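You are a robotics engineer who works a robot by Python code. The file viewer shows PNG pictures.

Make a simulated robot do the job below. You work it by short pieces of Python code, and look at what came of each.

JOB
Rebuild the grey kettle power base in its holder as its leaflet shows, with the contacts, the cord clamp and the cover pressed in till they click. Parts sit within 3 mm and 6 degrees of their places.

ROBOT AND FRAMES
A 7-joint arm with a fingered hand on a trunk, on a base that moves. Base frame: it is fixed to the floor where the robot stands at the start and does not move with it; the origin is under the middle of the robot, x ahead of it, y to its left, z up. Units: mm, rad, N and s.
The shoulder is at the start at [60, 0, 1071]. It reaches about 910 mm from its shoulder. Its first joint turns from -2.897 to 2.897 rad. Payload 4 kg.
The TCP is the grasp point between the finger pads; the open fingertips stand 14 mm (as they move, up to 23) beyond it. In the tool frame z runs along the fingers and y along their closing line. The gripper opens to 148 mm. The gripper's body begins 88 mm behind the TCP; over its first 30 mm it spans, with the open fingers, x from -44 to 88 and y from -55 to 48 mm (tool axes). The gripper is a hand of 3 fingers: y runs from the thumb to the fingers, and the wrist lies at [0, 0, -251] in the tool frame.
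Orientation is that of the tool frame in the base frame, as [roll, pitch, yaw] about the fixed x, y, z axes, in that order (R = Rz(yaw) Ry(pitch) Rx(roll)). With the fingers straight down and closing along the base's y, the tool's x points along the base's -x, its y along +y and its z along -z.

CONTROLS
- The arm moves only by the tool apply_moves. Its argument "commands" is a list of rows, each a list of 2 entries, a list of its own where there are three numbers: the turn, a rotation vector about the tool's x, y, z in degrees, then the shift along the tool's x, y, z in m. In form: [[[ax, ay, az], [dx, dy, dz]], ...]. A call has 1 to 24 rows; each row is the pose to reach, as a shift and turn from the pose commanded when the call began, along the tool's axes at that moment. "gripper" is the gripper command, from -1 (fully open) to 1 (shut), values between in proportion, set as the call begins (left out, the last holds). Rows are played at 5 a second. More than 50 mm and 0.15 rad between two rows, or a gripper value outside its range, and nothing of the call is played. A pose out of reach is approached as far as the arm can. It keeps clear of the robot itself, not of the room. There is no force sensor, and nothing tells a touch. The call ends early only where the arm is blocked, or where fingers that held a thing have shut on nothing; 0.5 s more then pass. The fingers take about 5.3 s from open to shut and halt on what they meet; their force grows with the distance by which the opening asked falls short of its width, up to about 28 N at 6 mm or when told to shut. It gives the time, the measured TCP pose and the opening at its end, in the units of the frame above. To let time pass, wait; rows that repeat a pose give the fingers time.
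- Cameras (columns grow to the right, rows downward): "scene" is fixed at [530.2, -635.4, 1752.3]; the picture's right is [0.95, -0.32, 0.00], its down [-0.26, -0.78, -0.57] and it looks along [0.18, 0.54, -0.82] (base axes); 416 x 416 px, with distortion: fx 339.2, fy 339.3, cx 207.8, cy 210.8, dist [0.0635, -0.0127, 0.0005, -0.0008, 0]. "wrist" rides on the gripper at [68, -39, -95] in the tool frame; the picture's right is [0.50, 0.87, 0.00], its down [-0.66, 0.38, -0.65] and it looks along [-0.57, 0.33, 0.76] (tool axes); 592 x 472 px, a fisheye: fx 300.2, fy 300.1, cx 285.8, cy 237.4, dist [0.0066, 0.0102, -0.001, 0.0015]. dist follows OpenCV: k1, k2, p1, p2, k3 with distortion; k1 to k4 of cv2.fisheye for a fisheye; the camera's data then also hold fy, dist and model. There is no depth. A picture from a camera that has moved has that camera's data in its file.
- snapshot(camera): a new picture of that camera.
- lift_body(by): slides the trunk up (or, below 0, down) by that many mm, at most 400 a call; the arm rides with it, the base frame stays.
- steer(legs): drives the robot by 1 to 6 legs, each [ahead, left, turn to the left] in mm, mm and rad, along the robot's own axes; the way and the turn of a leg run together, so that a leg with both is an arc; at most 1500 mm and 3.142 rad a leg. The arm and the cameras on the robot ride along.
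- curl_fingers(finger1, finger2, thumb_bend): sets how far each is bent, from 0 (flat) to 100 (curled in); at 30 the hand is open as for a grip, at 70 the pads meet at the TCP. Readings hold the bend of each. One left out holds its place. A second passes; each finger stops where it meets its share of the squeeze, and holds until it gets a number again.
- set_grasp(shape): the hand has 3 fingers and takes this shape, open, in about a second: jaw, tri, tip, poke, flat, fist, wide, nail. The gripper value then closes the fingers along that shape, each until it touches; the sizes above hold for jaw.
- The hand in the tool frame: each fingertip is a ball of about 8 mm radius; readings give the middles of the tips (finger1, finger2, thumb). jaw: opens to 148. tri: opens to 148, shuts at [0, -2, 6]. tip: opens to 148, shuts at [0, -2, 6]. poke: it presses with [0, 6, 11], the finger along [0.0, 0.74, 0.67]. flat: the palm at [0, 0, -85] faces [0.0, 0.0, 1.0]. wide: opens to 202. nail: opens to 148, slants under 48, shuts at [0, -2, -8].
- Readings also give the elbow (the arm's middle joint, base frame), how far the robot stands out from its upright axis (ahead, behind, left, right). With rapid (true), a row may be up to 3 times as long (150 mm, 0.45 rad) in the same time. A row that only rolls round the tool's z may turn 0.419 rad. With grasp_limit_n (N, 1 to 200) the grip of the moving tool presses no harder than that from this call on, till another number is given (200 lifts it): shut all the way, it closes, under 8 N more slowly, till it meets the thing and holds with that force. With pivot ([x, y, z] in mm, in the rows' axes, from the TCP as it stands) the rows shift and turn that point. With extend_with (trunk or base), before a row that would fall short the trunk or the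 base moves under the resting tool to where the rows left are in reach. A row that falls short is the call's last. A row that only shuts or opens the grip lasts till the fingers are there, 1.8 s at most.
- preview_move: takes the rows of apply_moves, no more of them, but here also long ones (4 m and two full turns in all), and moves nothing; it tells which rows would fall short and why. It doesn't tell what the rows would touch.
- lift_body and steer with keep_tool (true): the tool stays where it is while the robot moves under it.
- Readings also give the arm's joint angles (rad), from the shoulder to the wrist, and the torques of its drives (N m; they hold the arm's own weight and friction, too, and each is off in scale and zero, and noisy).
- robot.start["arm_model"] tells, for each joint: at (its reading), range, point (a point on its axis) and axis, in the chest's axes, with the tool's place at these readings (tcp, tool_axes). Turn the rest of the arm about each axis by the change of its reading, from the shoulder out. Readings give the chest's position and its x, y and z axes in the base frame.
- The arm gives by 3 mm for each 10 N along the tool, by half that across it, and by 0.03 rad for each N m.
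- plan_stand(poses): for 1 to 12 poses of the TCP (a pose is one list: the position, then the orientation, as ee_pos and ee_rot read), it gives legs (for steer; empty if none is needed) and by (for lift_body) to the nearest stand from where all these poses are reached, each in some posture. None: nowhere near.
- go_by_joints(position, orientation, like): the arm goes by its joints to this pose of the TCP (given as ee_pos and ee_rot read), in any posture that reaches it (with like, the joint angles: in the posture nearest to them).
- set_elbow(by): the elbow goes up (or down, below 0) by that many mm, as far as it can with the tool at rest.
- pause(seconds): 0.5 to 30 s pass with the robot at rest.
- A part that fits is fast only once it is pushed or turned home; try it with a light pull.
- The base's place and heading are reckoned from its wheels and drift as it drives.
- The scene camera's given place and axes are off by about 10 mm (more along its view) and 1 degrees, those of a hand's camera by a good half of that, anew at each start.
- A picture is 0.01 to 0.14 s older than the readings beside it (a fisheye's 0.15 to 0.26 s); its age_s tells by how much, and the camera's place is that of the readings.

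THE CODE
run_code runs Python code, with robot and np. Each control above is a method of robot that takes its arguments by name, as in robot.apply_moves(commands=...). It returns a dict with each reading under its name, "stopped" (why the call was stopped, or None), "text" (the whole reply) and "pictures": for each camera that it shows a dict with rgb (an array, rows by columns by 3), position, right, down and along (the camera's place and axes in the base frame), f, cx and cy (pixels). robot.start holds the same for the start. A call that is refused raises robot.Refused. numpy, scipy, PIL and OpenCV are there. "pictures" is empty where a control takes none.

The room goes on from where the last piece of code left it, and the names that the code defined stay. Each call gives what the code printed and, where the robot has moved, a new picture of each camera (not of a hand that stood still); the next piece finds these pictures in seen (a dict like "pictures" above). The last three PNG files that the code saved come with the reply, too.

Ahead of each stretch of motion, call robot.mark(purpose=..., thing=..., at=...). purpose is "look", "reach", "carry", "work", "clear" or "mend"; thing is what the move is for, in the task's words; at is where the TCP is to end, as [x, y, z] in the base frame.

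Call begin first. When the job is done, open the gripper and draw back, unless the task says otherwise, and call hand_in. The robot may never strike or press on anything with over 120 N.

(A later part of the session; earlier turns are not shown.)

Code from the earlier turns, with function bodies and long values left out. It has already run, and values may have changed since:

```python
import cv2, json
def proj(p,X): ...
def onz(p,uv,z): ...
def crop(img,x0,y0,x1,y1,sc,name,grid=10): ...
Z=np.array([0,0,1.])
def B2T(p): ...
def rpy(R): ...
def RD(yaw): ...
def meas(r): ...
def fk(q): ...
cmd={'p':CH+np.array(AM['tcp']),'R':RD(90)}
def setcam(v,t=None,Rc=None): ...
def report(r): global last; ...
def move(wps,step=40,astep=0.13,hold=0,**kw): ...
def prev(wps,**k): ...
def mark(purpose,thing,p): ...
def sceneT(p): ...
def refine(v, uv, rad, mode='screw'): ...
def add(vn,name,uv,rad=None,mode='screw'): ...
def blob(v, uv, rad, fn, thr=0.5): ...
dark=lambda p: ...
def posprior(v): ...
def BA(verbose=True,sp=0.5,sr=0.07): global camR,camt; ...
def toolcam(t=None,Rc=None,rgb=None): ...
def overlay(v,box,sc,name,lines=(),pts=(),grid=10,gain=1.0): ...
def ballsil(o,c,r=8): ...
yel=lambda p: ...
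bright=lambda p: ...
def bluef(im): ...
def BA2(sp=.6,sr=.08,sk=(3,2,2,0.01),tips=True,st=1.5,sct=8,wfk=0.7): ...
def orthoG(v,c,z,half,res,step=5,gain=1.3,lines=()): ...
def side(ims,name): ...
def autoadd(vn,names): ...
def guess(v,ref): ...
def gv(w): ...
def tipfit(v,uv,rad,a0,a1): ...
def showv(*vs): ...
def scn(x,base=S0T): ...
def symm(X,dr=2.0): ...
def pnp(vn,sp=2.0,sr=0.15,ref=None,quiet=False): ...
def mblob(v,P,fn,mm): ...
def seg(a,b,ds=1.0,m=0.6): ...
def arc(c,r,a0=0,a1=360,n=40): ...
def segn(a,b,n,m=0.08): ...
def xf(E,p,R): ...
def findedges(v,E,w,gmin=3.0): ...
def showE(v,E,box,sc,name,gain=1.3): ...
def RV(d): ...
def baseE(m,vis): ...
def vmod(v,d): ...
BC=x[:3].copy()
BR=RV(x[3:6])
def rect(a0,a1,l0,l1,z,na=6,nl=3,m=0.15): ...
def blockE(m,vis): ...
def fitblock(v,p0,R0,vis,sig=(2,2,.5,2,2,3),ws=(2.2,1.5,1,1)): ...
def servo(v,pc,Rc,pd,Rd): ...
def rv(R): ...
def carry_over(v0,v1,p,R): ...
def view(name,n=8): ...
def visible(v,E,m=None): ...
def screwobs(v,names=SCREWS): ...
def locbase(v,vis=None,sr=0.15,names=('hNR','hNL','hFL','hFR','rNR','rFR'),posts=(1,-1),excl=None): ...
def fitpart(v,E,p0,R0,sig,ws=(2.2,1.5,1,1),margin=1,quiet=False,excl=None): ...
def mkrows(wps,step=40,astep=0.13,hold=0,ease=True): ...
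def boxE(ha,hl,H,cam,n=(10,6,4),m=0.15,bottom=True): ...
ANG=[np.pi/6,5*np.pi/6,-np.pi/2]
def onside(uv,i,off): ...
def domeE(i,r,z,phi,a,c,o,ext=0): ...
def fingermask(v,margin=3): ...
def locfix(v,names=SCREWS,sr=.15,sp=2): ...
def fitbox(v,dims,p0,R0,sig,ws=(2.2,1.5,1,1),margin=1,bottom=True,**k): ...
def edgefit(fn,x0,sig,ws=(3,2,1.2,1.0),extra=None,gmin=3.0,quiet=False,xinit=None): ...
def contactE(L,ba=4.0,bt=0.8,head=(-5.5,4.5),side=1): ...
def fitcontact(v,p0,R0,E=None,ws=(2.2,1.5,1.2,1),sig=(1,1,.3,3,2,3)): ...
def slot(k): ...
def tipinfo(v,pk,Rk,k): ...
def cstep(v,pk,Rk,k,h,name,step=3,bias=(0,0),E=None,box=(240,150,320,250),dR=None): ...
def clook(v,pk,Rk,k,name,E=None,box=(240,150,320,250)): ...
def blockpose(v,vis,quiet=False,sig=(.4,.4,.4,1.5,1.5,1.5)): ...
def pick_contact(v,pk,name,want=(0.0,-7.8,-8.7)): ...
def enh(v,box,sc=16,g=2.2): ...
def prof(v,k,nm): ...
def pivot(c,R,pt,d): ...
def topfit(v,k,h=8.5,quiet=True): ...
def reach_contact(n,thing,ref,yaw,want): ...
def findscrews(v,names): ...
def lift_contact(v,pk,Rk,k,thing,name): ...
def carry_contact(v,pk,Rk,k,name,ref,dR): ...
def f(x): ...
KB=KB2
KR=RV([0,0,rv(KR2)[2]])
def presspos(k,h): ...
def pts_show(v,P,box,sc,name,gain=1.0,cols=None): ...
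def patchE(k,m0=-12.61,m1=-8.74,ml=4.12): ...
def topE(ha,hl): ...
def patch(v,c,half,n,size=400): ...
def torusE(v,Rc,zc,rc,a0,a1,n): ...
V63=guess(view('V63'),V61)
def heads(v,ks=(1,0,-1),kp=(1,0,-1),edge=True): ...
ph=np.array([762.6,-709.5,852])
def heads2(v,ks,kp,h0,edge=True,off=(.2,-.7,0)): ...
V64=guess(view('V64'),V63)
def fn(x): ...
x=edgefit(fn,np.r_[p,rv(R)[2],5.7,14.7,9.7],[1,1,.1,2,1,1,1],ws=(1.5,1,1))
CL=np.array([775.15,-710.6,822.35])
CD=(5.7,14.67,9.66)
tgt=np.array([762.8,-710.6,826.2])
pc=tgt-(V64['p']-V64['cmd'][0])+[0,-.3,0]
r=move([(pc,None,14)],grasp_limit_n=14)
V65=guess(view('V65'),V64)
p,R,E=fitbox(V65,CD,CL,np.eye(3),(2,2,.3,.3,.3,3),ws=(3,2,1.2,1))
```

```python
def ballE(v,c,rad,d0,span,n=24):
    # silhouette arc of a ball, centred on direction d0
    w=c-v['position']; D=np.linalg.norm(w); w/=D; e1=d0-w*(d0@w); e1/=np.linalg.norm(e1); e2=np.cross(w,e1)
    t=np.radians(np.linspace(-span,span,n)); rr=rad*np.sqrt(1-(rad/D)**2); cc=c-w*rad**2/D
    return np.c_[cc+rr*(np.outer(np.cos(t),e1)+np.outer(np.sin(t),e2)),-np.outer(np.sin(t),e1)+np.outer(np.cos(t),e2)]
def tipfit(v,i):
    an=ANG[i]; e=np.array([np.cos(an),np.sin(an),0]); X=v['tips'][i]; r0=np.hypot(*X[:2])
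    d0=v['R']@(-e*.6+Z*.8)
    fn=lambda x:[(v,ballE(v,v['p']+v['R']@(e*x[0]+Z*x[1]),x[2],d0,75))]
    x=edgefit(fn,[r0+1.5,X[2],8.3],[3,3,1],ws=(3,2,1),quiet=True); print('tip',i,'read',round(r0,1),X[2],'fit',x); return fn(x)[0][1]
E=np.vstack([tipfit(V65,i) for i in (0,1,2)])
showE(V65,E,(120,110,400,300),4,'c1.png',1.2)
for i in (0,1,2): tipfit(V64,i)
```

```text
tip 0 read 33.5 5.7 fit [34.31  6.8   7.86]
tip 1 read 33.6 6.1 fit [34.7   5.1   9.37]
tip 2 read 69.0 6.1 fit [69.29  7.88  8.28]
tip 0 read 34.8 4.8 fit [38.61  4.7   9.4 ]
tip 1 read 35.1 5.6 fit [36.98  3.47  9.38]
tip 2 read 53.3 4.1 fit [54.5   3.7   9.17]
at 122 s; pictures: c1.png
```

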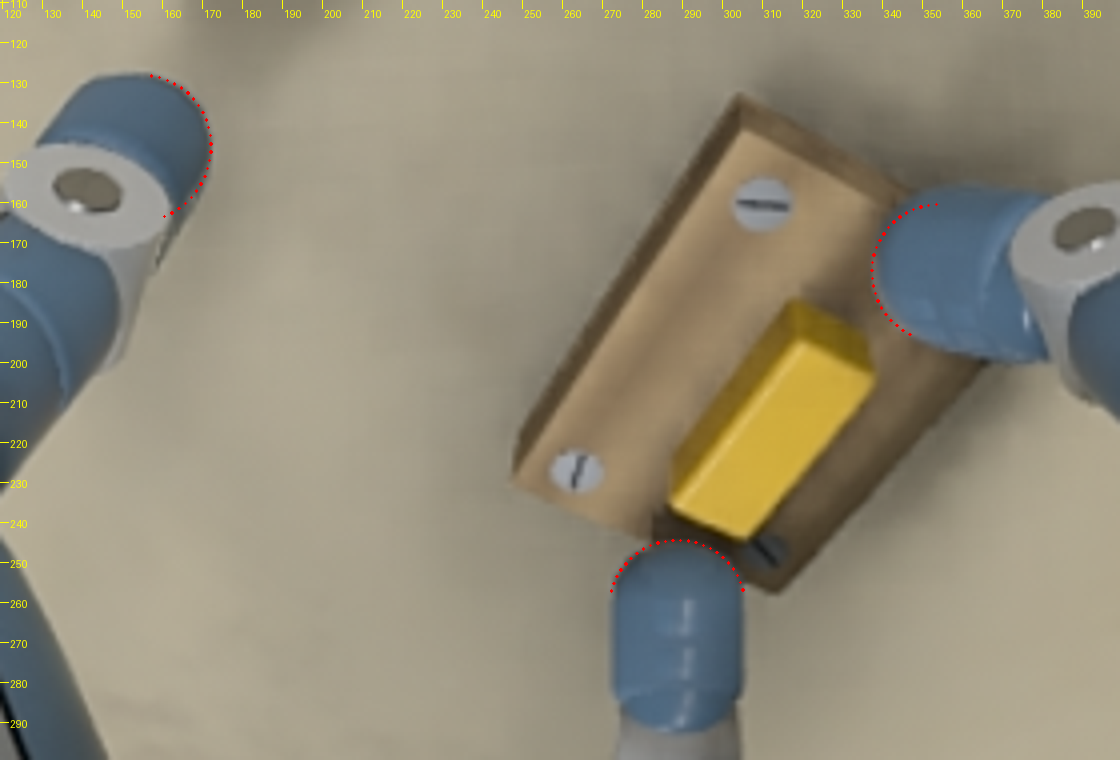

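```python
r=robot.curl_fingers(finger1=64,finger2=64); report(r)
V66=guess(view('V66'),V65); ob=locfix(V66,names=('cNR','cNL','hFR'))
def clampfit(v,p0,R0,sig=(1.5,1.5,1,3,4,3),**k):
    p,R,E=fitbox(v,CD,p0,R0,sig,ws=(3,2,1.2,1),quiet=True,**k); print('clamp',p,rv(R),'in tool',v['R'].T@(p-v['p']),rv(RD(0)@v['R'].T@R),len(E)); return p,R,E
p,R,E=clampfit(V66,CL,np.eye(3))
showE(V66,E,(250,150,380,280),7,'c1.png',1.2)
```

```text
t 123.0 stopped None | cmd [ 762.5  -707.51  827.59] meas-cmd [ 0.9  -0.34  0.81] fk-cmd [ 1.52 -0.69  1.2 ] chest [0.25 0.44 1.1 ]
  rot err [-0.06  0.09  0.09] w 67.0 bend [62.0, 61.0, 40.0] tips [[19.4, 10.3, 6.8], [-21.7, 11.6, 7.0], [-0.1, -69.0, 6.1]]
  q [0.087, 0.852, -0.513, 1.574, 0.511, 0.85, -0.798] tau [0.04, -14.3, -2.57, -3.09, -0.25, 0.43, -0.02]
hand [ 762.99 -710.52  826.96] p-cmd [ 0.48 -3.01 -0.63] p-fk [-0.85 -2.43 -1.71] rot-cmd [-0.1  -0.17 -0.13] {'cNR': 0.25, 'cNL': 0.28, 'hFR': 0.06}
clamp [ 773.71 -709.55  822.74] [ 0.84 -5.29 -0.4 ] in tool [ 1.   10.71  4.25] [ 0.94 -5.11 -0.28] 34
at 123 s; pictures: scene, wrist, c1.png
```

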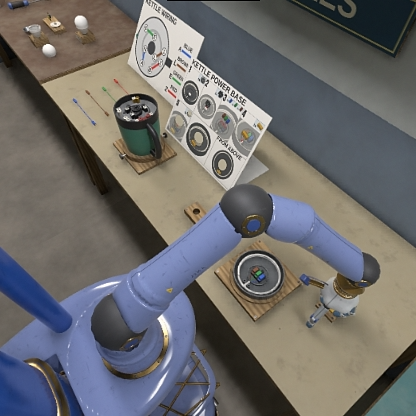

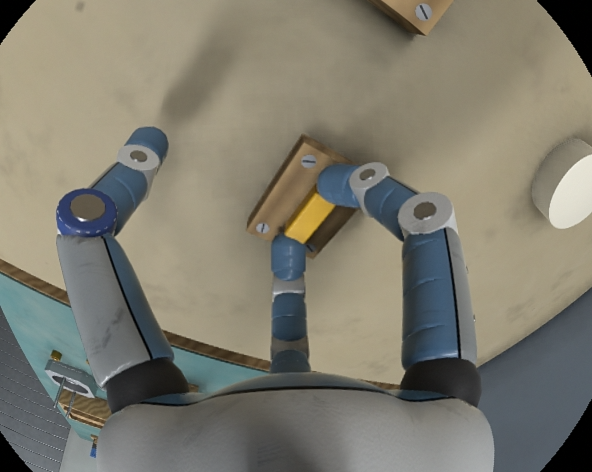

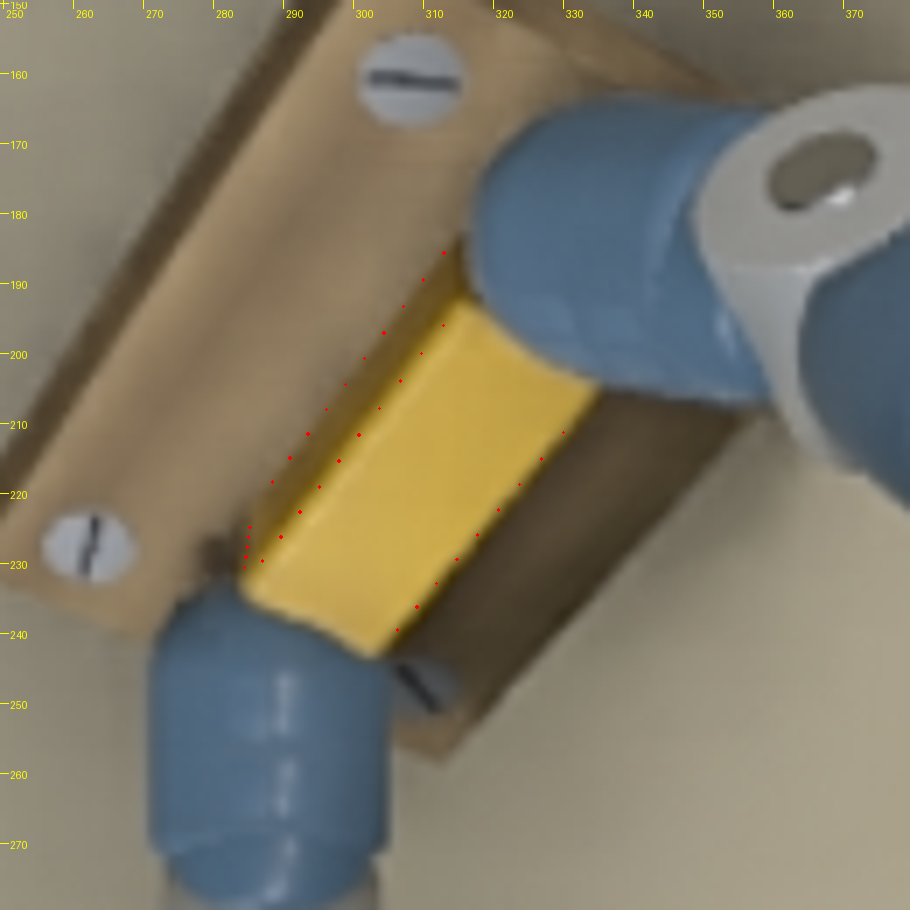

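```python
mark('carry','cord clamp',[620.5,-517.5,846])
p0=cmd['p'].copy()
r=move([(p0+[1.8,0,0.2],None,2),(p0+[1.6,0,7],None,4),(p0+[0,2,32],None,14)])
V67=guess(view('V67'),V64); ob=locfix(V67,names=('cNR','cNL','hFR'))
pg,Rg=carry_over(V66,V67,p,R)
p67,R67,E=clampfit(V67,pg,Rg)
showE(V67,E,(250,120,380,260),7,'c1.png',1.2)
```

```text
t 124.8 stopped None | cmd [ 762.5  -705.51  859.59] meas-cmd [-0.4  -0.54  1.71] fk-cmd [0.73 0.07 1.48] chest [-0.89  1.77  0.  ]
  rot err [-0.06  0.09  0.09] w 66.8 bend [62.0, 61.0, 40.0] tips [[19.7, 10.4, 7.2], [-21.7, 11.6, 7.0], [-0.1, -69.0, 6.1]]
  q [0.054, 0.798, -0.557, 1.573, 0.496, 0.915, -0.785] tau [0.54, -14.67, -3.08, -4.83, -0.1, 0.13, 0.0]
hand [ 762.46 -708.23  859.11] p-cmd [-0.04 -2.72 -0.48] p-fk [-0.43 -2.61 -2.03] rot-cmd [-0.16 -0.19 -0.09] {'cNR': 0.16, 'cNL': 0.31, 'hFR': 0.13}
clamp [ 772.13 -707.29  854.7 ] [  0.67 -21.97  -0.21] in tool [0.97 9.66 4.43] [  0.83 -21.78  -0.15] 34
at 125 s; pictures: scene, wrist, c1.png
```

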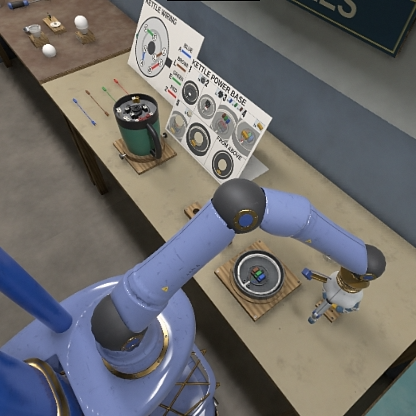

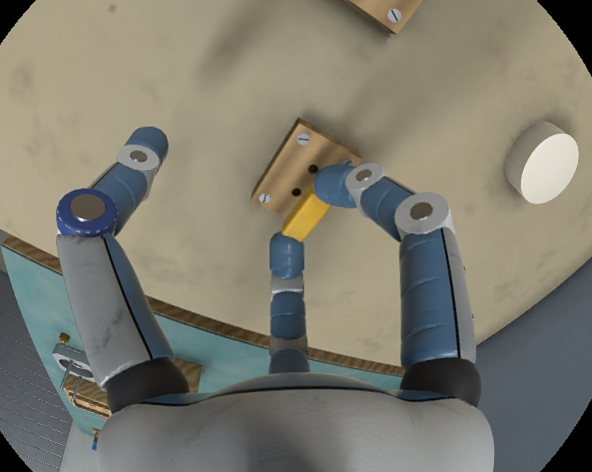

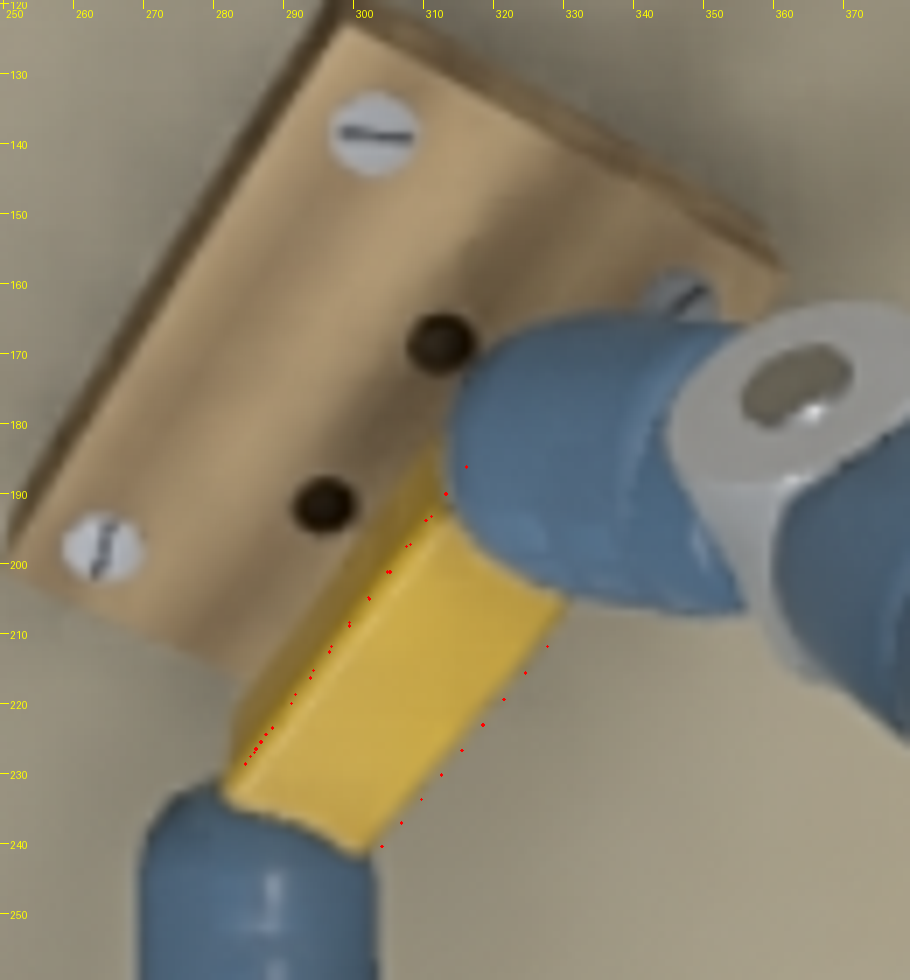

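```python
def clampE(cam=None):
    ha,hl,H=CD
    top=[segn([-ha,-hl,0],[-ha,hl-1,0],16,.06),segn([ha,-hl,0],[ha,hl-2,0],16,.06),segn([-ha,-hl,0],[ha,-hl,0],8,.12)[[0,1,6,7]]]
    bot=[segn([-ha,-hl+1,-H],[-ha,hl-2,-H],16,.06),segn([-ha,-hl,-1],[-ha,-hl,-H],4,.3)]
    return np.vstack(top),np.vstack(bot)
def yview(v):
    w=dict(v); im=v['rgb'].astype(float); w['rgb']=np.repeat((200*(im[...,0]+im[...,1]-2*im[...,2])/(im.sum(2)+10))[...,None],3,2); return w
def cfit(v,p0,R0,sig=(1.5,1.5,.5,1,6,3),ws=(1.5,1.2,1),useY=False):
    Et,Eb=clampE(); vy=yview(v) if useY else v
    fn=lambda x:[(v,xf(Et,p0+x[:3],RV(x[3:6])@R0)),(vy,xf(Eb,p0+x[:3],RV(x[3:6])@R0))]
    x=edgefit(fn,np.zeros(6),sig,ws,quiet=True,gmin=2); p=p0+x[:3]; R=RV(x[3:6])@R0
    print('clamp',p,rv(R),'in tool',v['R'].T@(p-v['p']),rv(RD(0)@v['R'].T@R)); return p,R,np.vstack([e for _,e in fn(x)])
for Y in (False,True):
    cfit(V65,CL,np.eye(3),useY=Y)
    p66,R66,E66=cfit(V66,np.array([773.5,-710,822.4]),RV([0,-5,0]),useY=Y)
    p67,R67,E=cfit(V67,V67['p']+[9.2,.6,-4.5],RV([0,-6,0]),useY=Y)
showE(V67,E,(265,170,345,255),11,'c1.png',1.2); showE(V66,E66,(265,170,345,255),11,'c2.png',1.2)
for u in [(312,168),(295.7,191)]:
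    b=blob(V67,u,7,dark); print(onz(V67,b,812.2))
orthoG(V67,[775,-710.6],812.2,20,0.05).save('c3.png')
```

```text
clamp [ 774.89 -710.57  822.6 ] [ 0.25 -0.54 -0.01] in tool [ 0.58 12.57  4.27] [ 0.33 -0.45  0.12]
clamp [ 773.65 -709.77  822.84] [ 0.29 -5.4  -0.42] in tool [ 0.79 10.65  4.15] [ 0.39 -5.22 -0.3 ]
clamp [ 771.99 -707.72  854.08] [ 0.3  -4.18 -0.02] in tool [0.54 9.51 5.06] [ 0.45 -3.99  0.06]
clamp [ 775.1  -710.83  822.2 ] [ 0.37 -1.59  0.04] in tool [ 0.32 12.78  4.67] [ 0.45 -1.5   0.17]
clamp [ 773.78 -709.98  822.57] [ 0.25 -6.41 -0.52] in tool [ 0.58 10.78  4.42] [ 0.36 -6.23 -0.4 ]
clamp [ 772.08 -707.64  853.88] [ 0.23 -4.91 -0.04] in tool [0.62 9.61 5.26] [ 0.39 -4.72  0.04]
[ 775.43 -701.11  812.2 ]
[ 775.03 -719.97  812.2 ]
at 125 s; pictures: c1.png, c2.png, c3.png
```

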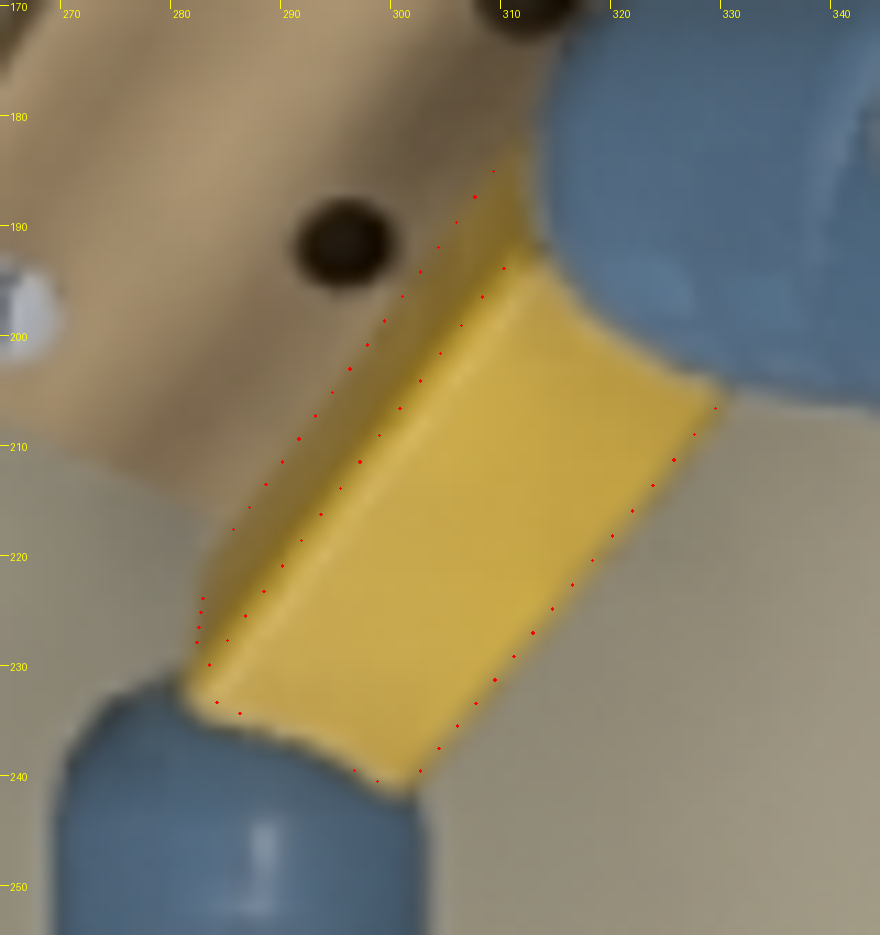

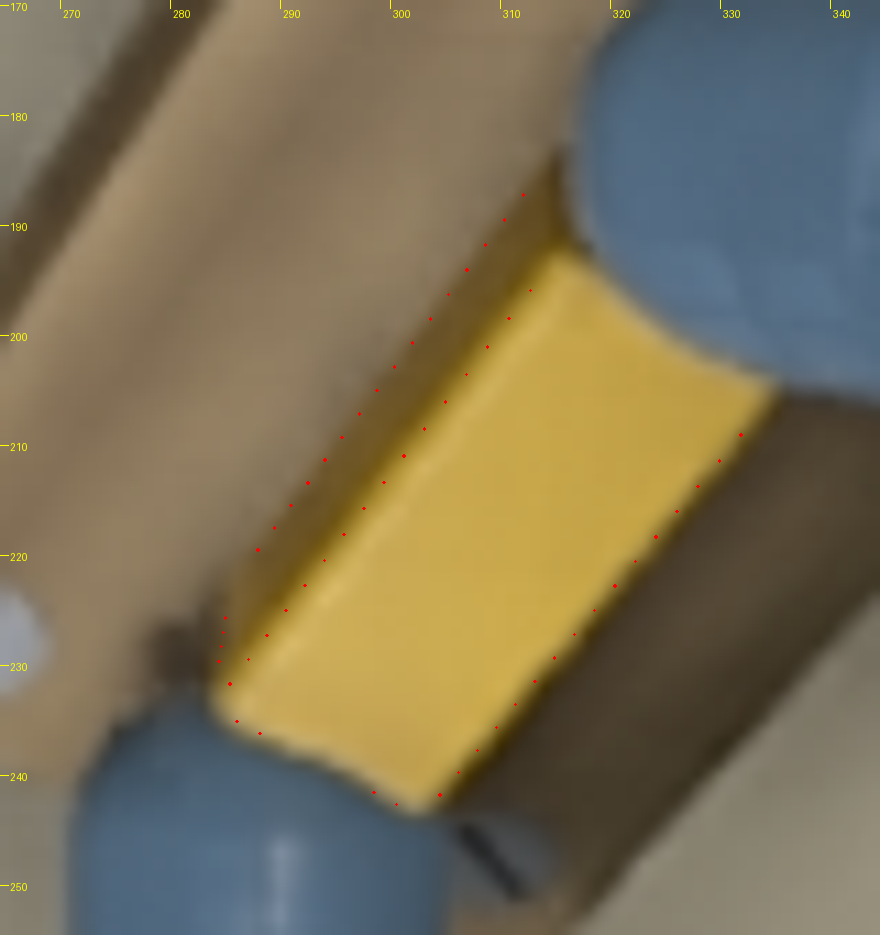

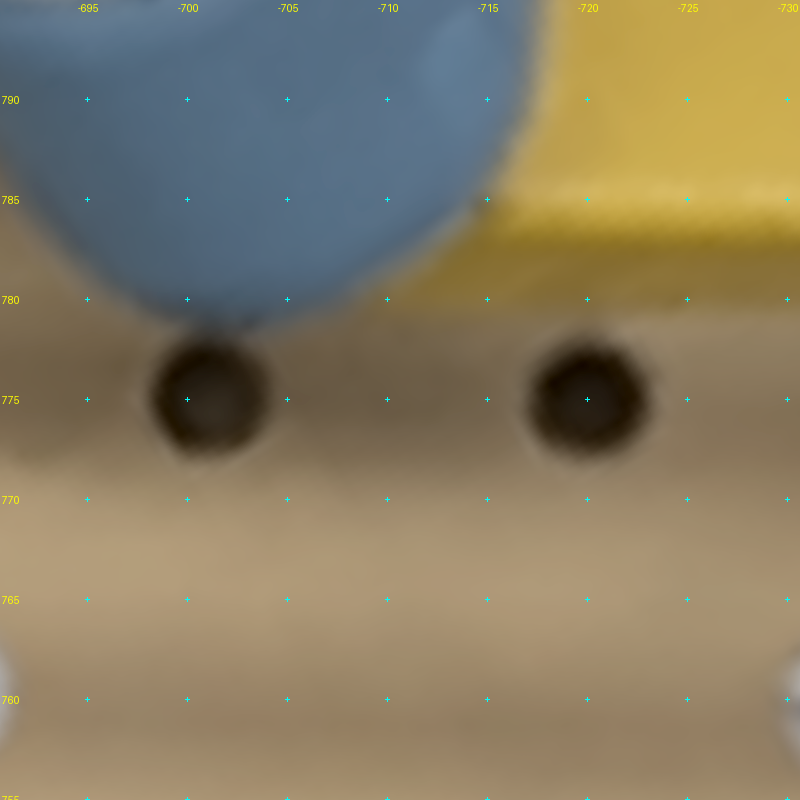

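```python
CT=np.array([0.6,9.55,4.7])
HOME=BC+BR@[-44.25,0,4.3+9.66]; print(HOME,rv(BR))
Rh=RV([0,3.6,0])@RD(0)
pc=HOME+[0,0,11]-Rh@CT-[0.2,-2.0,-0.4]
mark('carry','cord clamp',pc-[0,0,9])
wps=[(np.array([740,-672,881.]),None,40),(np.array([640,-545,883.]),Rh,45),(pc+[1,-3,18],Rh,30),(pc,Rh,18)]
prev(wps)
r=move(wps)
V68=guess(view('V68'),V63)
pg,Rg=carry_over(V67,V68,p67,R67)
m=np.zeros((472,592),np.uint8); cs=np.array([[a*CD[0],b*CD[1],-c*CD[2]] for a in(1,-1) for b in(1,-1) for c in(0,1)])
def partmask(v,p,R,cs=cs,d=7):
    m=np.zeros((472,592),np.uint8); cv2.fillConvexPoly(m,cv2.convexHull(proj(v,cs@R.T+p).astype(np.int32)),1); return cv2.dilate(m,np.ones((d,d),np.uint8))
MC=partmask(V68,pg,Rg)
Eb=locbase(V68,excl=MC)
pg,Rg=carry_over(V67,V68,p67,R67)
p68,R68,E=cfit(V68,pg,Rg); print(p68-HOME)
showE(V68,np.vstack([E,Eb]),(240,135,380,265),7,'c1.png',1.3)
```

```text
[ 631.36 -519.33  839.61] [-0.01 -0.05 -0.11]
13 every row is in reach
fingertips at the last pose, as now bent (base frame): [[755.0, -276.0, 849.0], [769.0, -315.0, 849.0], [686.0, -319.0, 855.0]]
t 127.5 stopped None | cmd [ 621.92 -517.93  856.3 ] meas-cmd [ 0.74  0.89 -0.3 ] fk-cmd [ 1.15 -0.21  0.2 ] chest [-0.96  1.89  0.4 ]
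  rot err [ 0.11  0.04 -0.03] w 66.8 bend [62.0, 61.0, 40.0] tips [[19.7, 10.4, 7.2], [-21.9, 10.6, 8.2], [-0.1, -69.0, 6.1]]
  q [-0.447, 0.438, -0.604, 2.26, 0.417, 0.621, -0.475] tau [0.03, -9.36, -1.52, -3.9, -0.05, 0.13, 0.01]
hand [ 622.05 -520.66  855.7 ] p-cmd [ 0.13 -2.72 -0.6 ] p-fk [-0.9  -2.84 -0.65] rot-cmd [-0.17 -0.15  0.26] {}
clamp [ 631.37 -520.18  850.34] [0.75 1.32 0.12] in tool [0.45 9.64 4.79] [ 0.93 -2.13 -0.11]
[ 0.02 -0.85 10.72]
at 128 s; pictures: scene, wrist, c1.png
```

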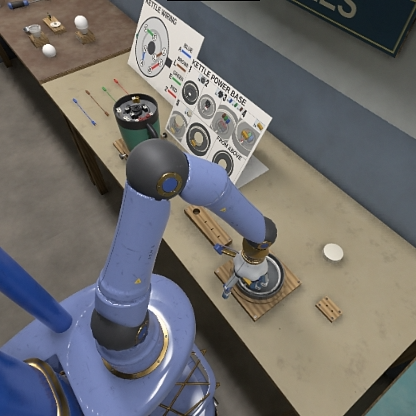

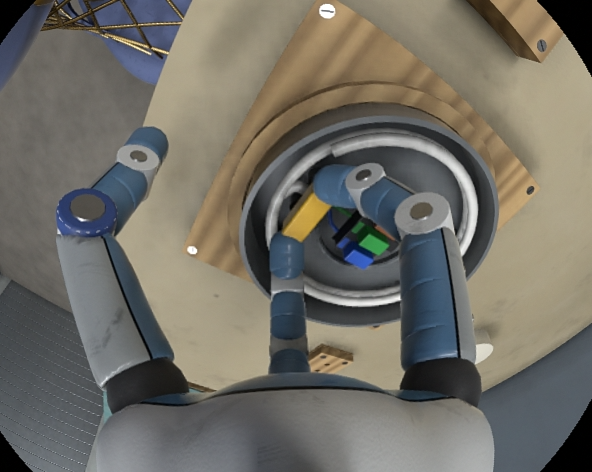

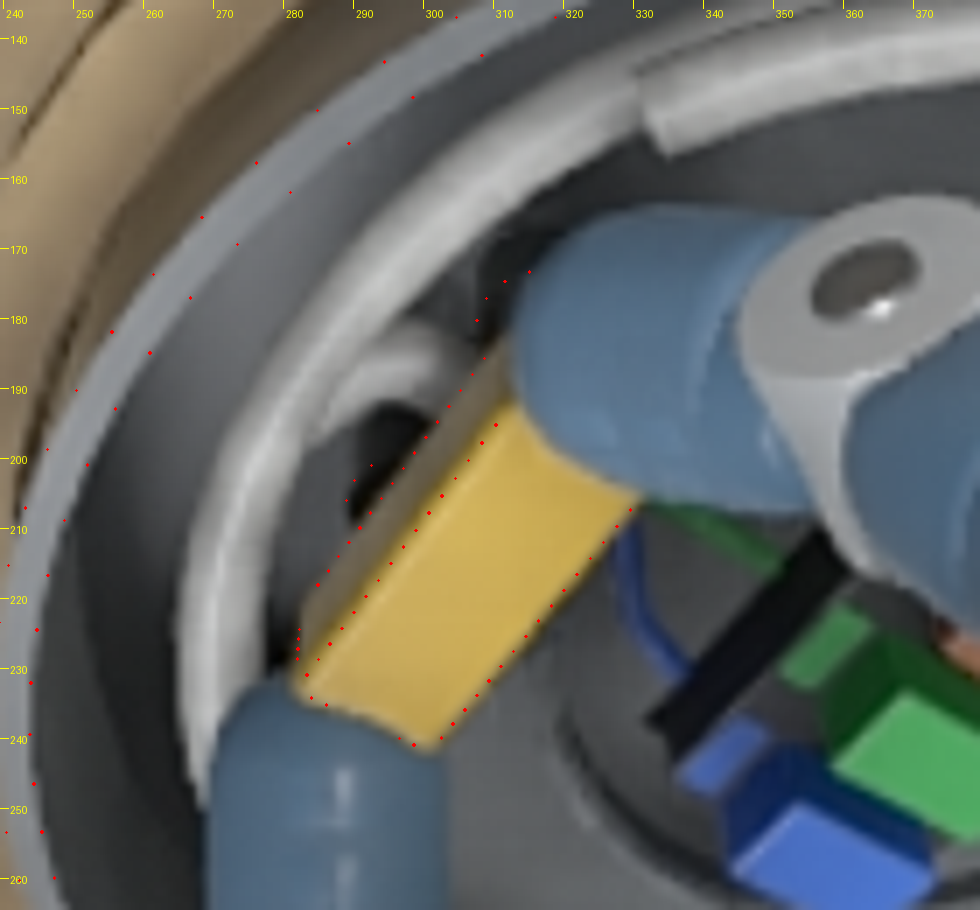

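```python
Ep=xf(np.vstack([arc([-44.25,s*9.54,z],5.05,n=40) for s in (1,-1) for z in (4.3,-2.3)]),BC,BR)
showE(V68,Ep,(272,160,332,240),12,'c1.png',2.2)
showE(V63,Ep,(180,70,240,140),12,'c2.png',1.5)
K2=KB+[.15,-.78,0]; KR2=RV([0,0,-.72])@KR
Ek=np.vstack([patchE(0),patchE(-1),xf(topE(7.8,4.6),np.array([0.12,0,8.4]),np.eye(3)),xf(topE(7.8,4.6),np.array([0.12,-13.61,8.4]),np.eye(3))])
p,R,EE=fitpart(V68,Ek,K2,KR2,(1,1,.05,.05,.05,.1),ws=(2,1.5,1)); print(p-K2)
for k in (0,-1):
    q,Q,_=fitpart(V68,topE(7.8,4.6),K2+KR2@[.12,k*13.61,8.4],KR2,(1,1,.05,.05,.05,2),ws=(2,1.5,1),quiet=True); print(k,q-(K2+KR2@[.12,k*13.61,8.4]),rv(Q))
q,Q,_=fitpart(V68,np.vstack([patchE(0),patchE(-1)]),K2,KR2,(1,1,.05,.05,.05,2),ws=(2,1.5,1),quiet=True); print('patches',q-K2,rv(Q))
showE(V68,EE,(325,195,400,275),12,'c3.png',1.6)
cfit(V68,p68,R68,useY=True);
```

```text
edges 138 / 139 med res px 0.1 
  x [ 0.12  0.03  0.01 -0.   -0.01  0.01] 
  sd [0.05 0.04 0.05 0.05 0.05 0.09]
[0.12 0.03 0.01]
0 [ 0.09 -0.04  0.  ] [-0.   -0.   -0.56]
-1 [0.22 0.06 0.  ] [-0.  -0.  -0.7]
patches [ 0.08 -0.03  0.  ] [-0.   -0.   -0.97]
clamp [ 631.13 -519.86  850.95] [1.19 2.39 0.34] in tool [0.77 9.35 4.2 ] [ 1.36 -1.06  0.13]
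at 128 s; pictures: c1.png, c2.png, c3.png
```

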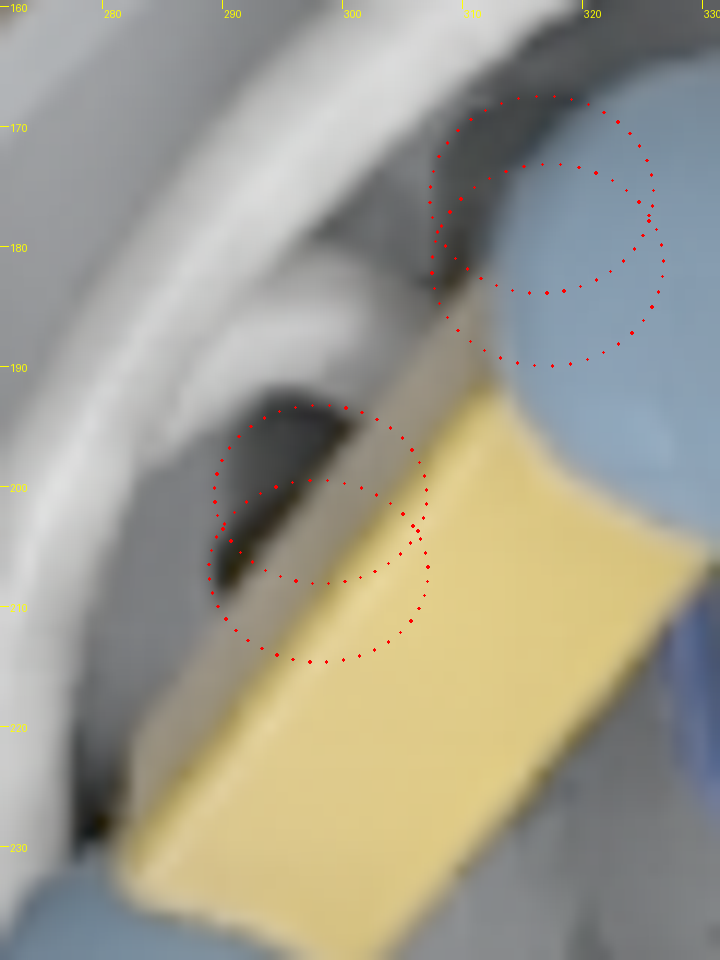

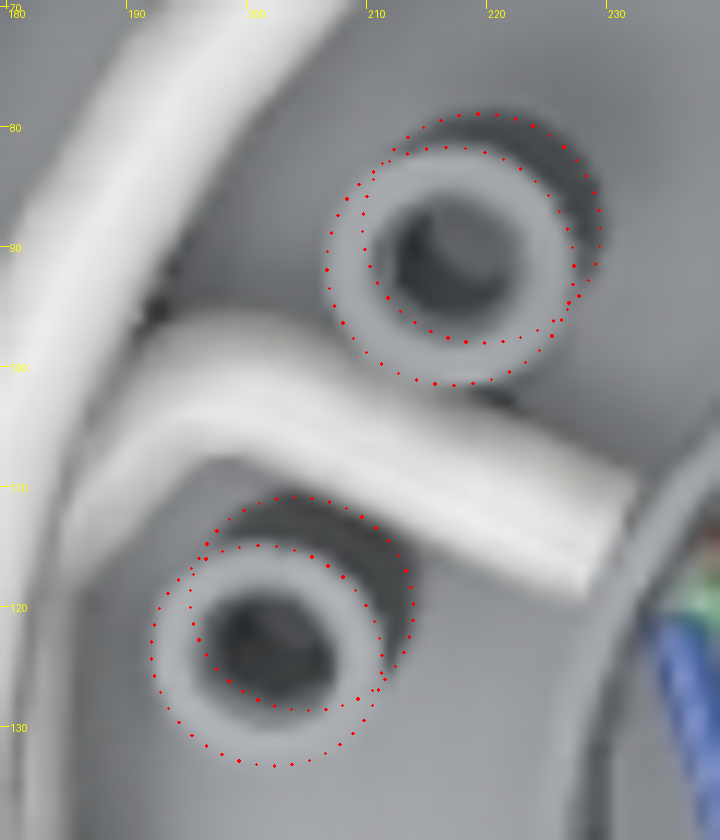

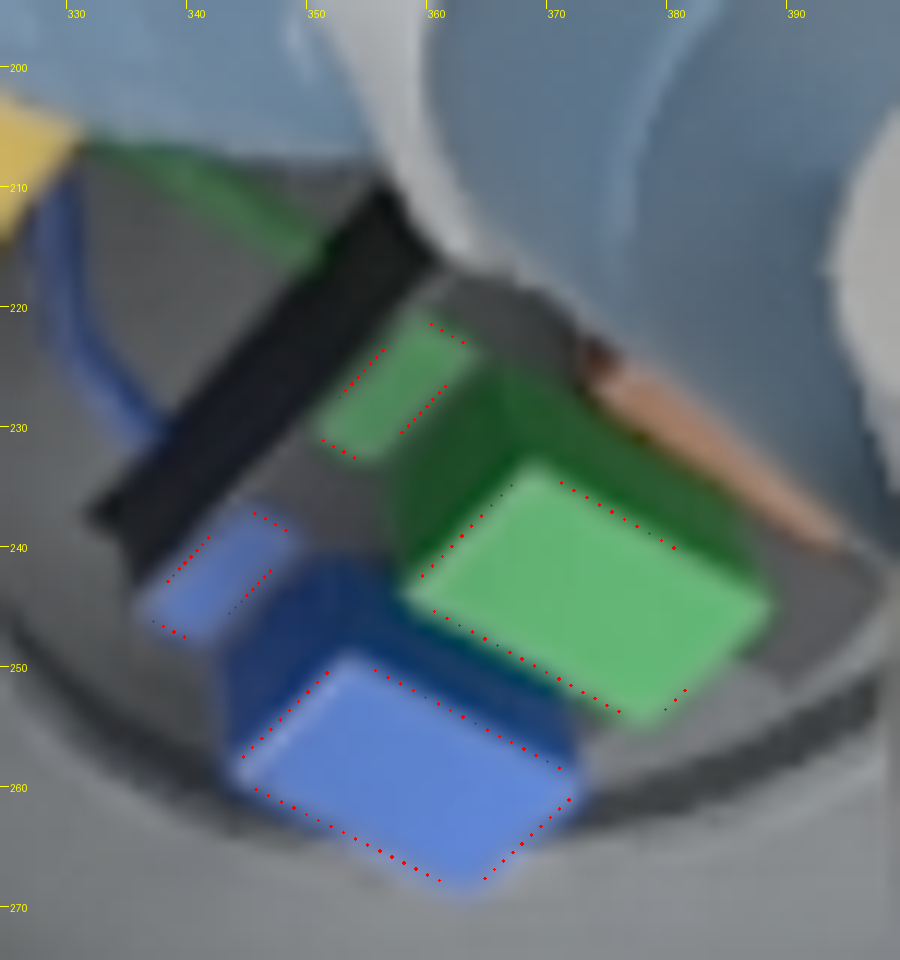

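```python
def clampview(name,v0,p0,R0):
    v=guess(view(name),v0); pg,Rg=carry_over(v0,v,p0,R0); Eb=locbase(v,excl=partmask(v,pg,Rg),posts=())
    pg,Rg=carry_over(v0,v,p0,R0); p,R,E=cfit(v,pg,Rg); print('top-home',p-HOME,'peg tip',p+R@[0,0,-14.66]-HOME+[0,0,14.66])
    showE(v,np.vstack([E,Eb,Ep[:40],Ep[80:120]]),(250,150,370,265),7,'c1.png',1.5); return v,p,R
r=move([(cmd['p']+[0.3,0.7,-4.9],None,5)])
V69,p69,R69=clampview('V69',V68,p68,R68)
```

```text
t 128.3 stopped None | cmd [ 622.22 -517.23  851.4 ] meas-cmd [ 0.47 -0.35  0.6 ] fk-cmd [ 0.36 -0.46  0.18] chest [-0.96  1.89  0.4 ]
  rot err [ 0.11  0.04 -0.03] w 66.8 bend [62.0, 61.0, 40.0] tips [[18.9, 10.1, 6.7], [-21.9, 10.6, 8.2], [-0.1, -69.0, 6.1]]
  q [-0.438, 0.449, -0.592, 2.264, 0.429, 0.606, -0.483] tau [-0.25, -10.06, -1.24, -3.32, -0.03, 0.14, 0.01]
hand [ 622.77 -519.6   851.4 ] p-cmd [ 0.54 -2.36 -0.01] p-fk [ 0.15 -1.94 -0.31] rot-cmd [-0.12 -0.11  0.24] {}
clamp [ 631.96 -518.96  846.39] [1.33 1.4  0.3 ] in tool [0.61 9.49 4.44] [ 1.46 -2.09  0.11]
top-home [0.61 0.37 6.78] peg tip [0.25 0.71 6.78]
at 128 s; pictures: scene, wrist, c1.png
```

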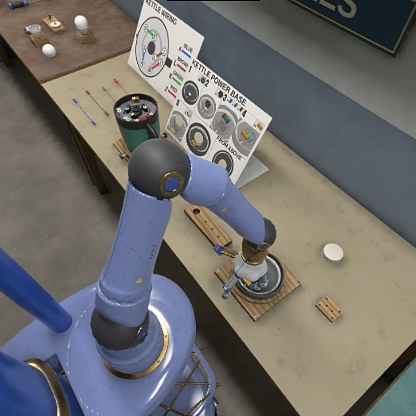

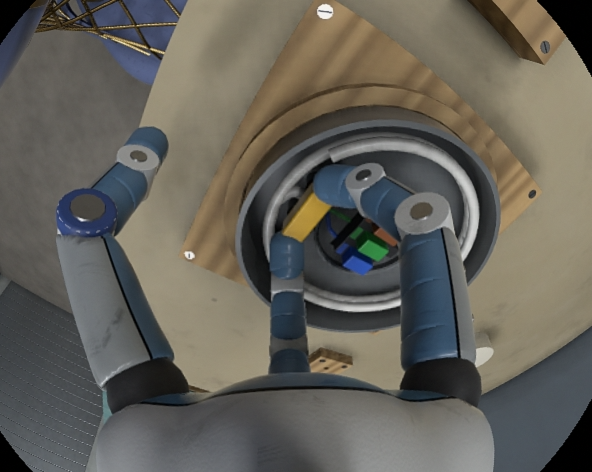

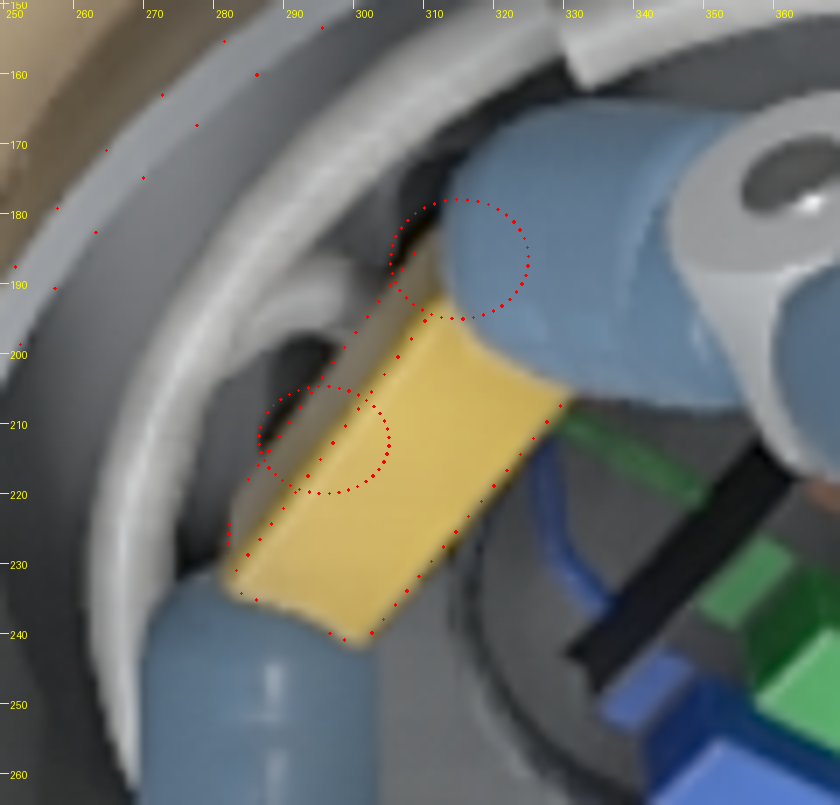

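```python
p0=cmd['p'].copy()
r=move([(p0+[-0.3,-0.3,-1.2],None,2),(p0+[-0.35,-0.3,-5.0],None,2)])
V70,p70,R70=clampview('V70',V68,p68,R68)
```

```text
t 129.4 stopped None | cmd [ 621.87 -517.53  846.4 ] meas-cmd [-0.25  0.2   0.9 ] fk-cmd [ 1.29 -0.95  1.14] chest [-1.05  1.92  0.4 ]
  rot err [ 0.11  0.04 -0.03] w 66.7 bend [62.0, 61.0, 40.0] tips [[18.9, 10.1, 6.7], [-21.5, 11.0, 6.8], [-0.1, -69.0, 6.1]]
  q [-0.426, 0.459, -0.581, 2.265, 0.44, 0.593, -0.494] tau [0.05, -9.77, -1.38, -2.84, -0.05, 0.18, -0.05]
hand [ 622.06 -519.77  846.19] p-cmd [ 0.19 -2.24 -0.21] p-fk [-0.64 -1.63 -1.28] rot-cmd [-0.15 -0.19  0.23] {}
clamp [ 631.32 -519.49  841.3 ] [ 0.92  1.78 -0.06] in tool [0.26 9.54 4.33] [ 1.09 -1.63 -0.25]
top-home [-0.04 -0.15  1.69] peg tip [-0.49  0.08  1.7 ]
at 129 s; pictures: scene, wrist, c1.png
```

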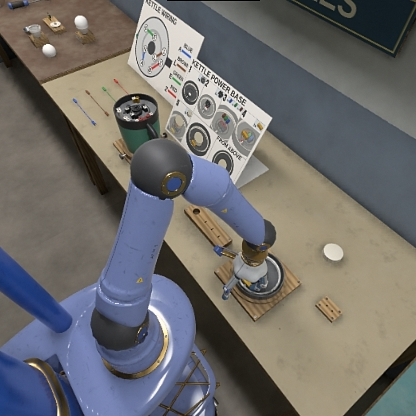

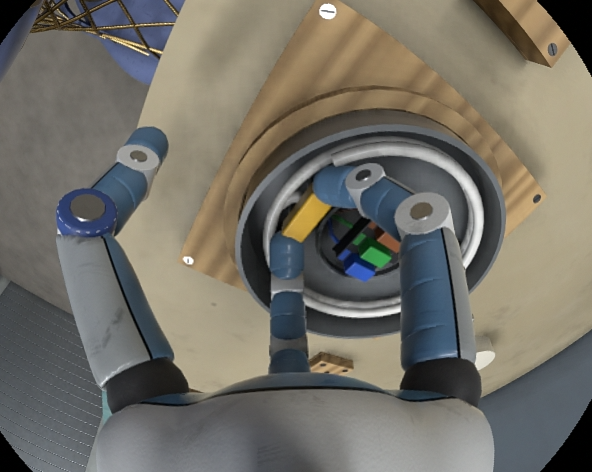

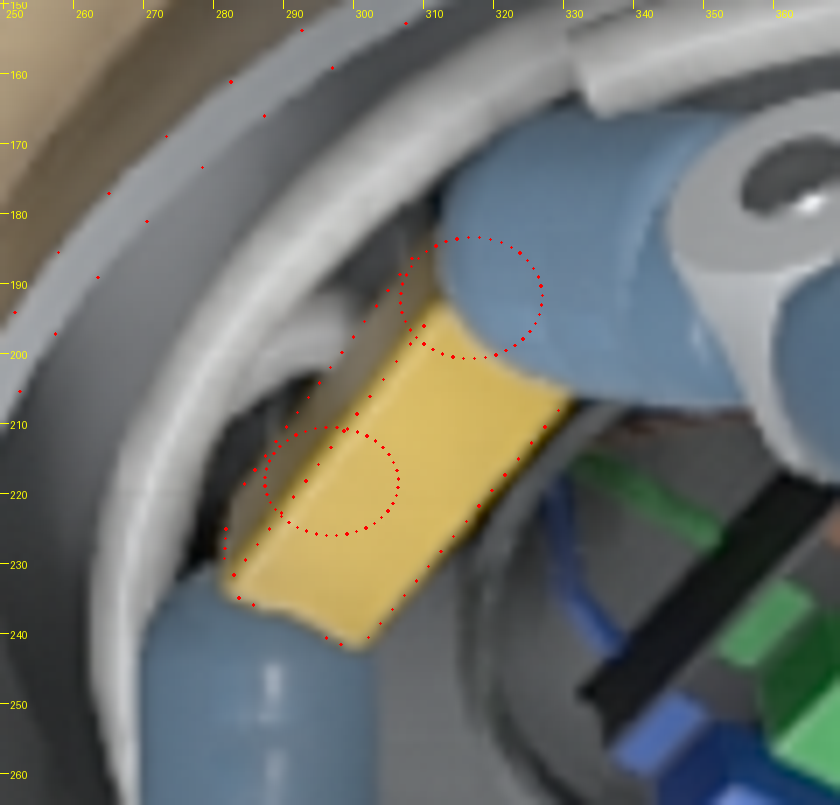

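```python
p0=cmd['p'].copy(); pseat=p0.copy()
mark('work','cord clamp',p0+[0,0,-5.5])
r=move([(p0+[0,0,-5.5],None,2)],hold=1,grasp_limit_n=24)
V71,p71,R71=clampview('V71',V68,p68,R68)
```

```text
t 130.7 stopped None | cmd [ 621.87 -517.53  840.9 ] meas-cmd [0.12 0.71 2.5 ] fk-cmd [ 1.25 -0.17  3.11] chest [-1.18  1.86  0.5 ]
  rot err [ 0.11 -0.3  -0.03] w 65.3 bend [63.0, 61.0, 40.0] tips [[19.5, 8.6, 5.3], [-21.8, 10.1, 7.1], [0.2, -69.0, 6.0]]
  q [-0.421, 0.466, -0.572, 2.269, 0.45, 0.579, -0.501] tau [0.48, -7.01, -0.34, -0.48, -0.1, 0.72, -0.04]
hand [ 622.61 -519.3   842.88] p-cmd [ 0.74 -1.77  1.98] p-fk [-0.17 -1.87 -0.95] rot-cmd [-0.21 -0.41  0.25] {}
clamp [ 632.17 -520.69  838.74] [0.76 2.06 0.73] in tool [-1.41  9.77  3.61] [ 0.96 -1.14  0.51]
top-home [ 0.82 -1.36 -0.88] peg tip [ 0.29 -1.17 -0.87]
at 131 s; pictures: scene, wrist, c1.png
```

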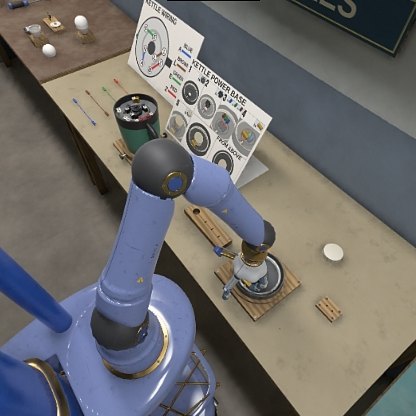

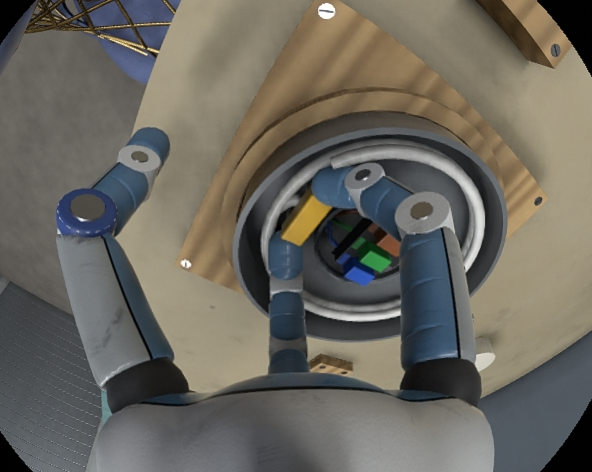

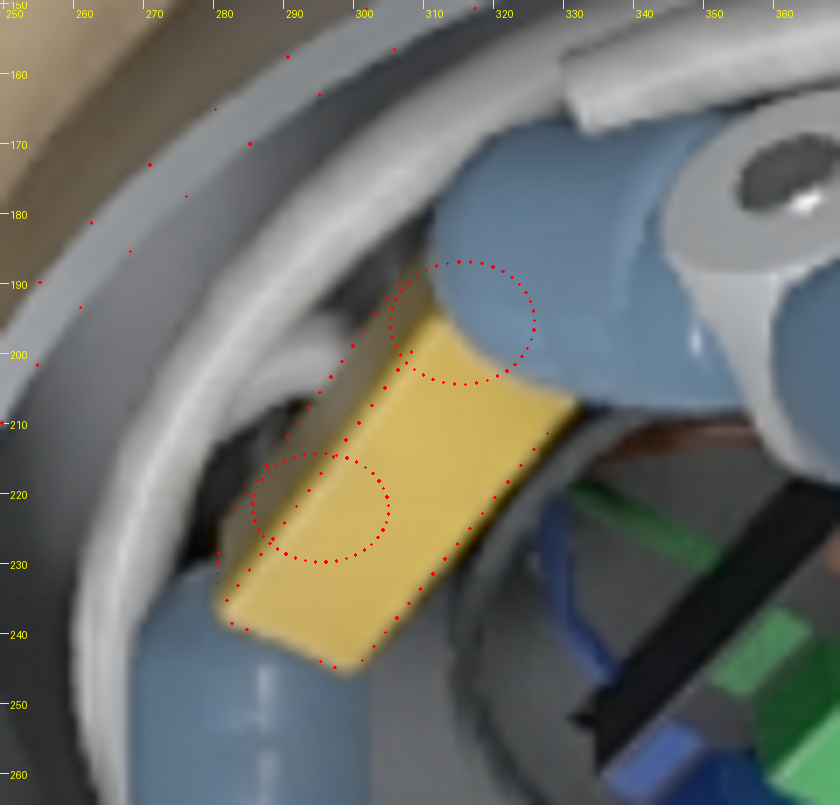

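```python
def lat0(v,p):
    d=v['position']-p; t=-(p-HOME)[1]/d[1]; print('  if centred:',p+t*d-HOME)
lat0(V70,p70); lat0(V71,p71)
p0=cmd['p'].copy()
mark('work','cord clamp',p0+[0,0,-4.5])
r=move([(p0+[-0.5,0,-4.5],None,2)],hold=1)
V72=guess(view('V72'),V71); Eb=locbase(V72,excl=partmask(V72,HOME,np.eye(3)),posts=())
def chome(v,h=0.7):
    p,R,E=cfit(v,HOME+[0,0,h],RV([0,1,0]),sig=(.5,.1,2,1,4,2),ws=(2,1.5,1)); print('top-home',p-HOME); return p,R,E
chome(V70,1.7);chome(V71);p72,R72,E=chome(V72)
showE(V72,np.vstack([E,Eb]),(250,150,370,265),7,'c1.png',1.5)
```

```text
if centred: [-0.14  0.    1.94]
  if centred: [-0.06  0.    1.28]
t 132.0 stopped None | cmd [ 621.37 -517.53  836.4 ] meas-cmd [ 1.67 -0.27  4.9 ] fk-cmd [ 1.84 -0.63  3.77] chest [-1.34  2.02  0.4 ]
  rot err [ 0.23 -0.41 -0.03] w 65.2 bend [63.0, 61.0, 40.0] tips [[19.5, 8.6, 5.3], [-21.8, 10.1, 7.1], [0.2, -69.0, 6.0]]
  q [-0.41, 0.475, -0.562, 2.271, 0.463, 0.567, -0.513] tau [0.25, -5.85, -0.44, 0.29, -0.27, 0.71, -0.04]
hand [ 622.26 -519.17  839.16] p-cmd [ 0.89 -1.64  2.76] p-fk [-0.9  -1.12 -1.35] rot-cmd [-0.09 -0.51  0.22] {}
clamp [ 631.23 -519.32  841.53] [ 0.51  1.61 -0.18] in tool [0.43 9.43 4.11] [ 0.68 -1.8  -0.39]
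top-home [-0.13  0.02  1.91]
clamp [ 631.51 -519.33  840.45] [0.45 1.87 0.6 ] in tool [-0.05  9.02  1.93] [ 0.66 -1.32  0.37]
top-home [0.15 0.01 0.84]
clamp [ 631.36 -519.32  840.76] [0.18 1.23 0.5 ] in tool [-0.19  9.   -2.08] [ 0.27 -1.86  0.29]
top-home [0.01 0.01 1.14]
at 132 s; pictures: scene, wrist, c1.png
```

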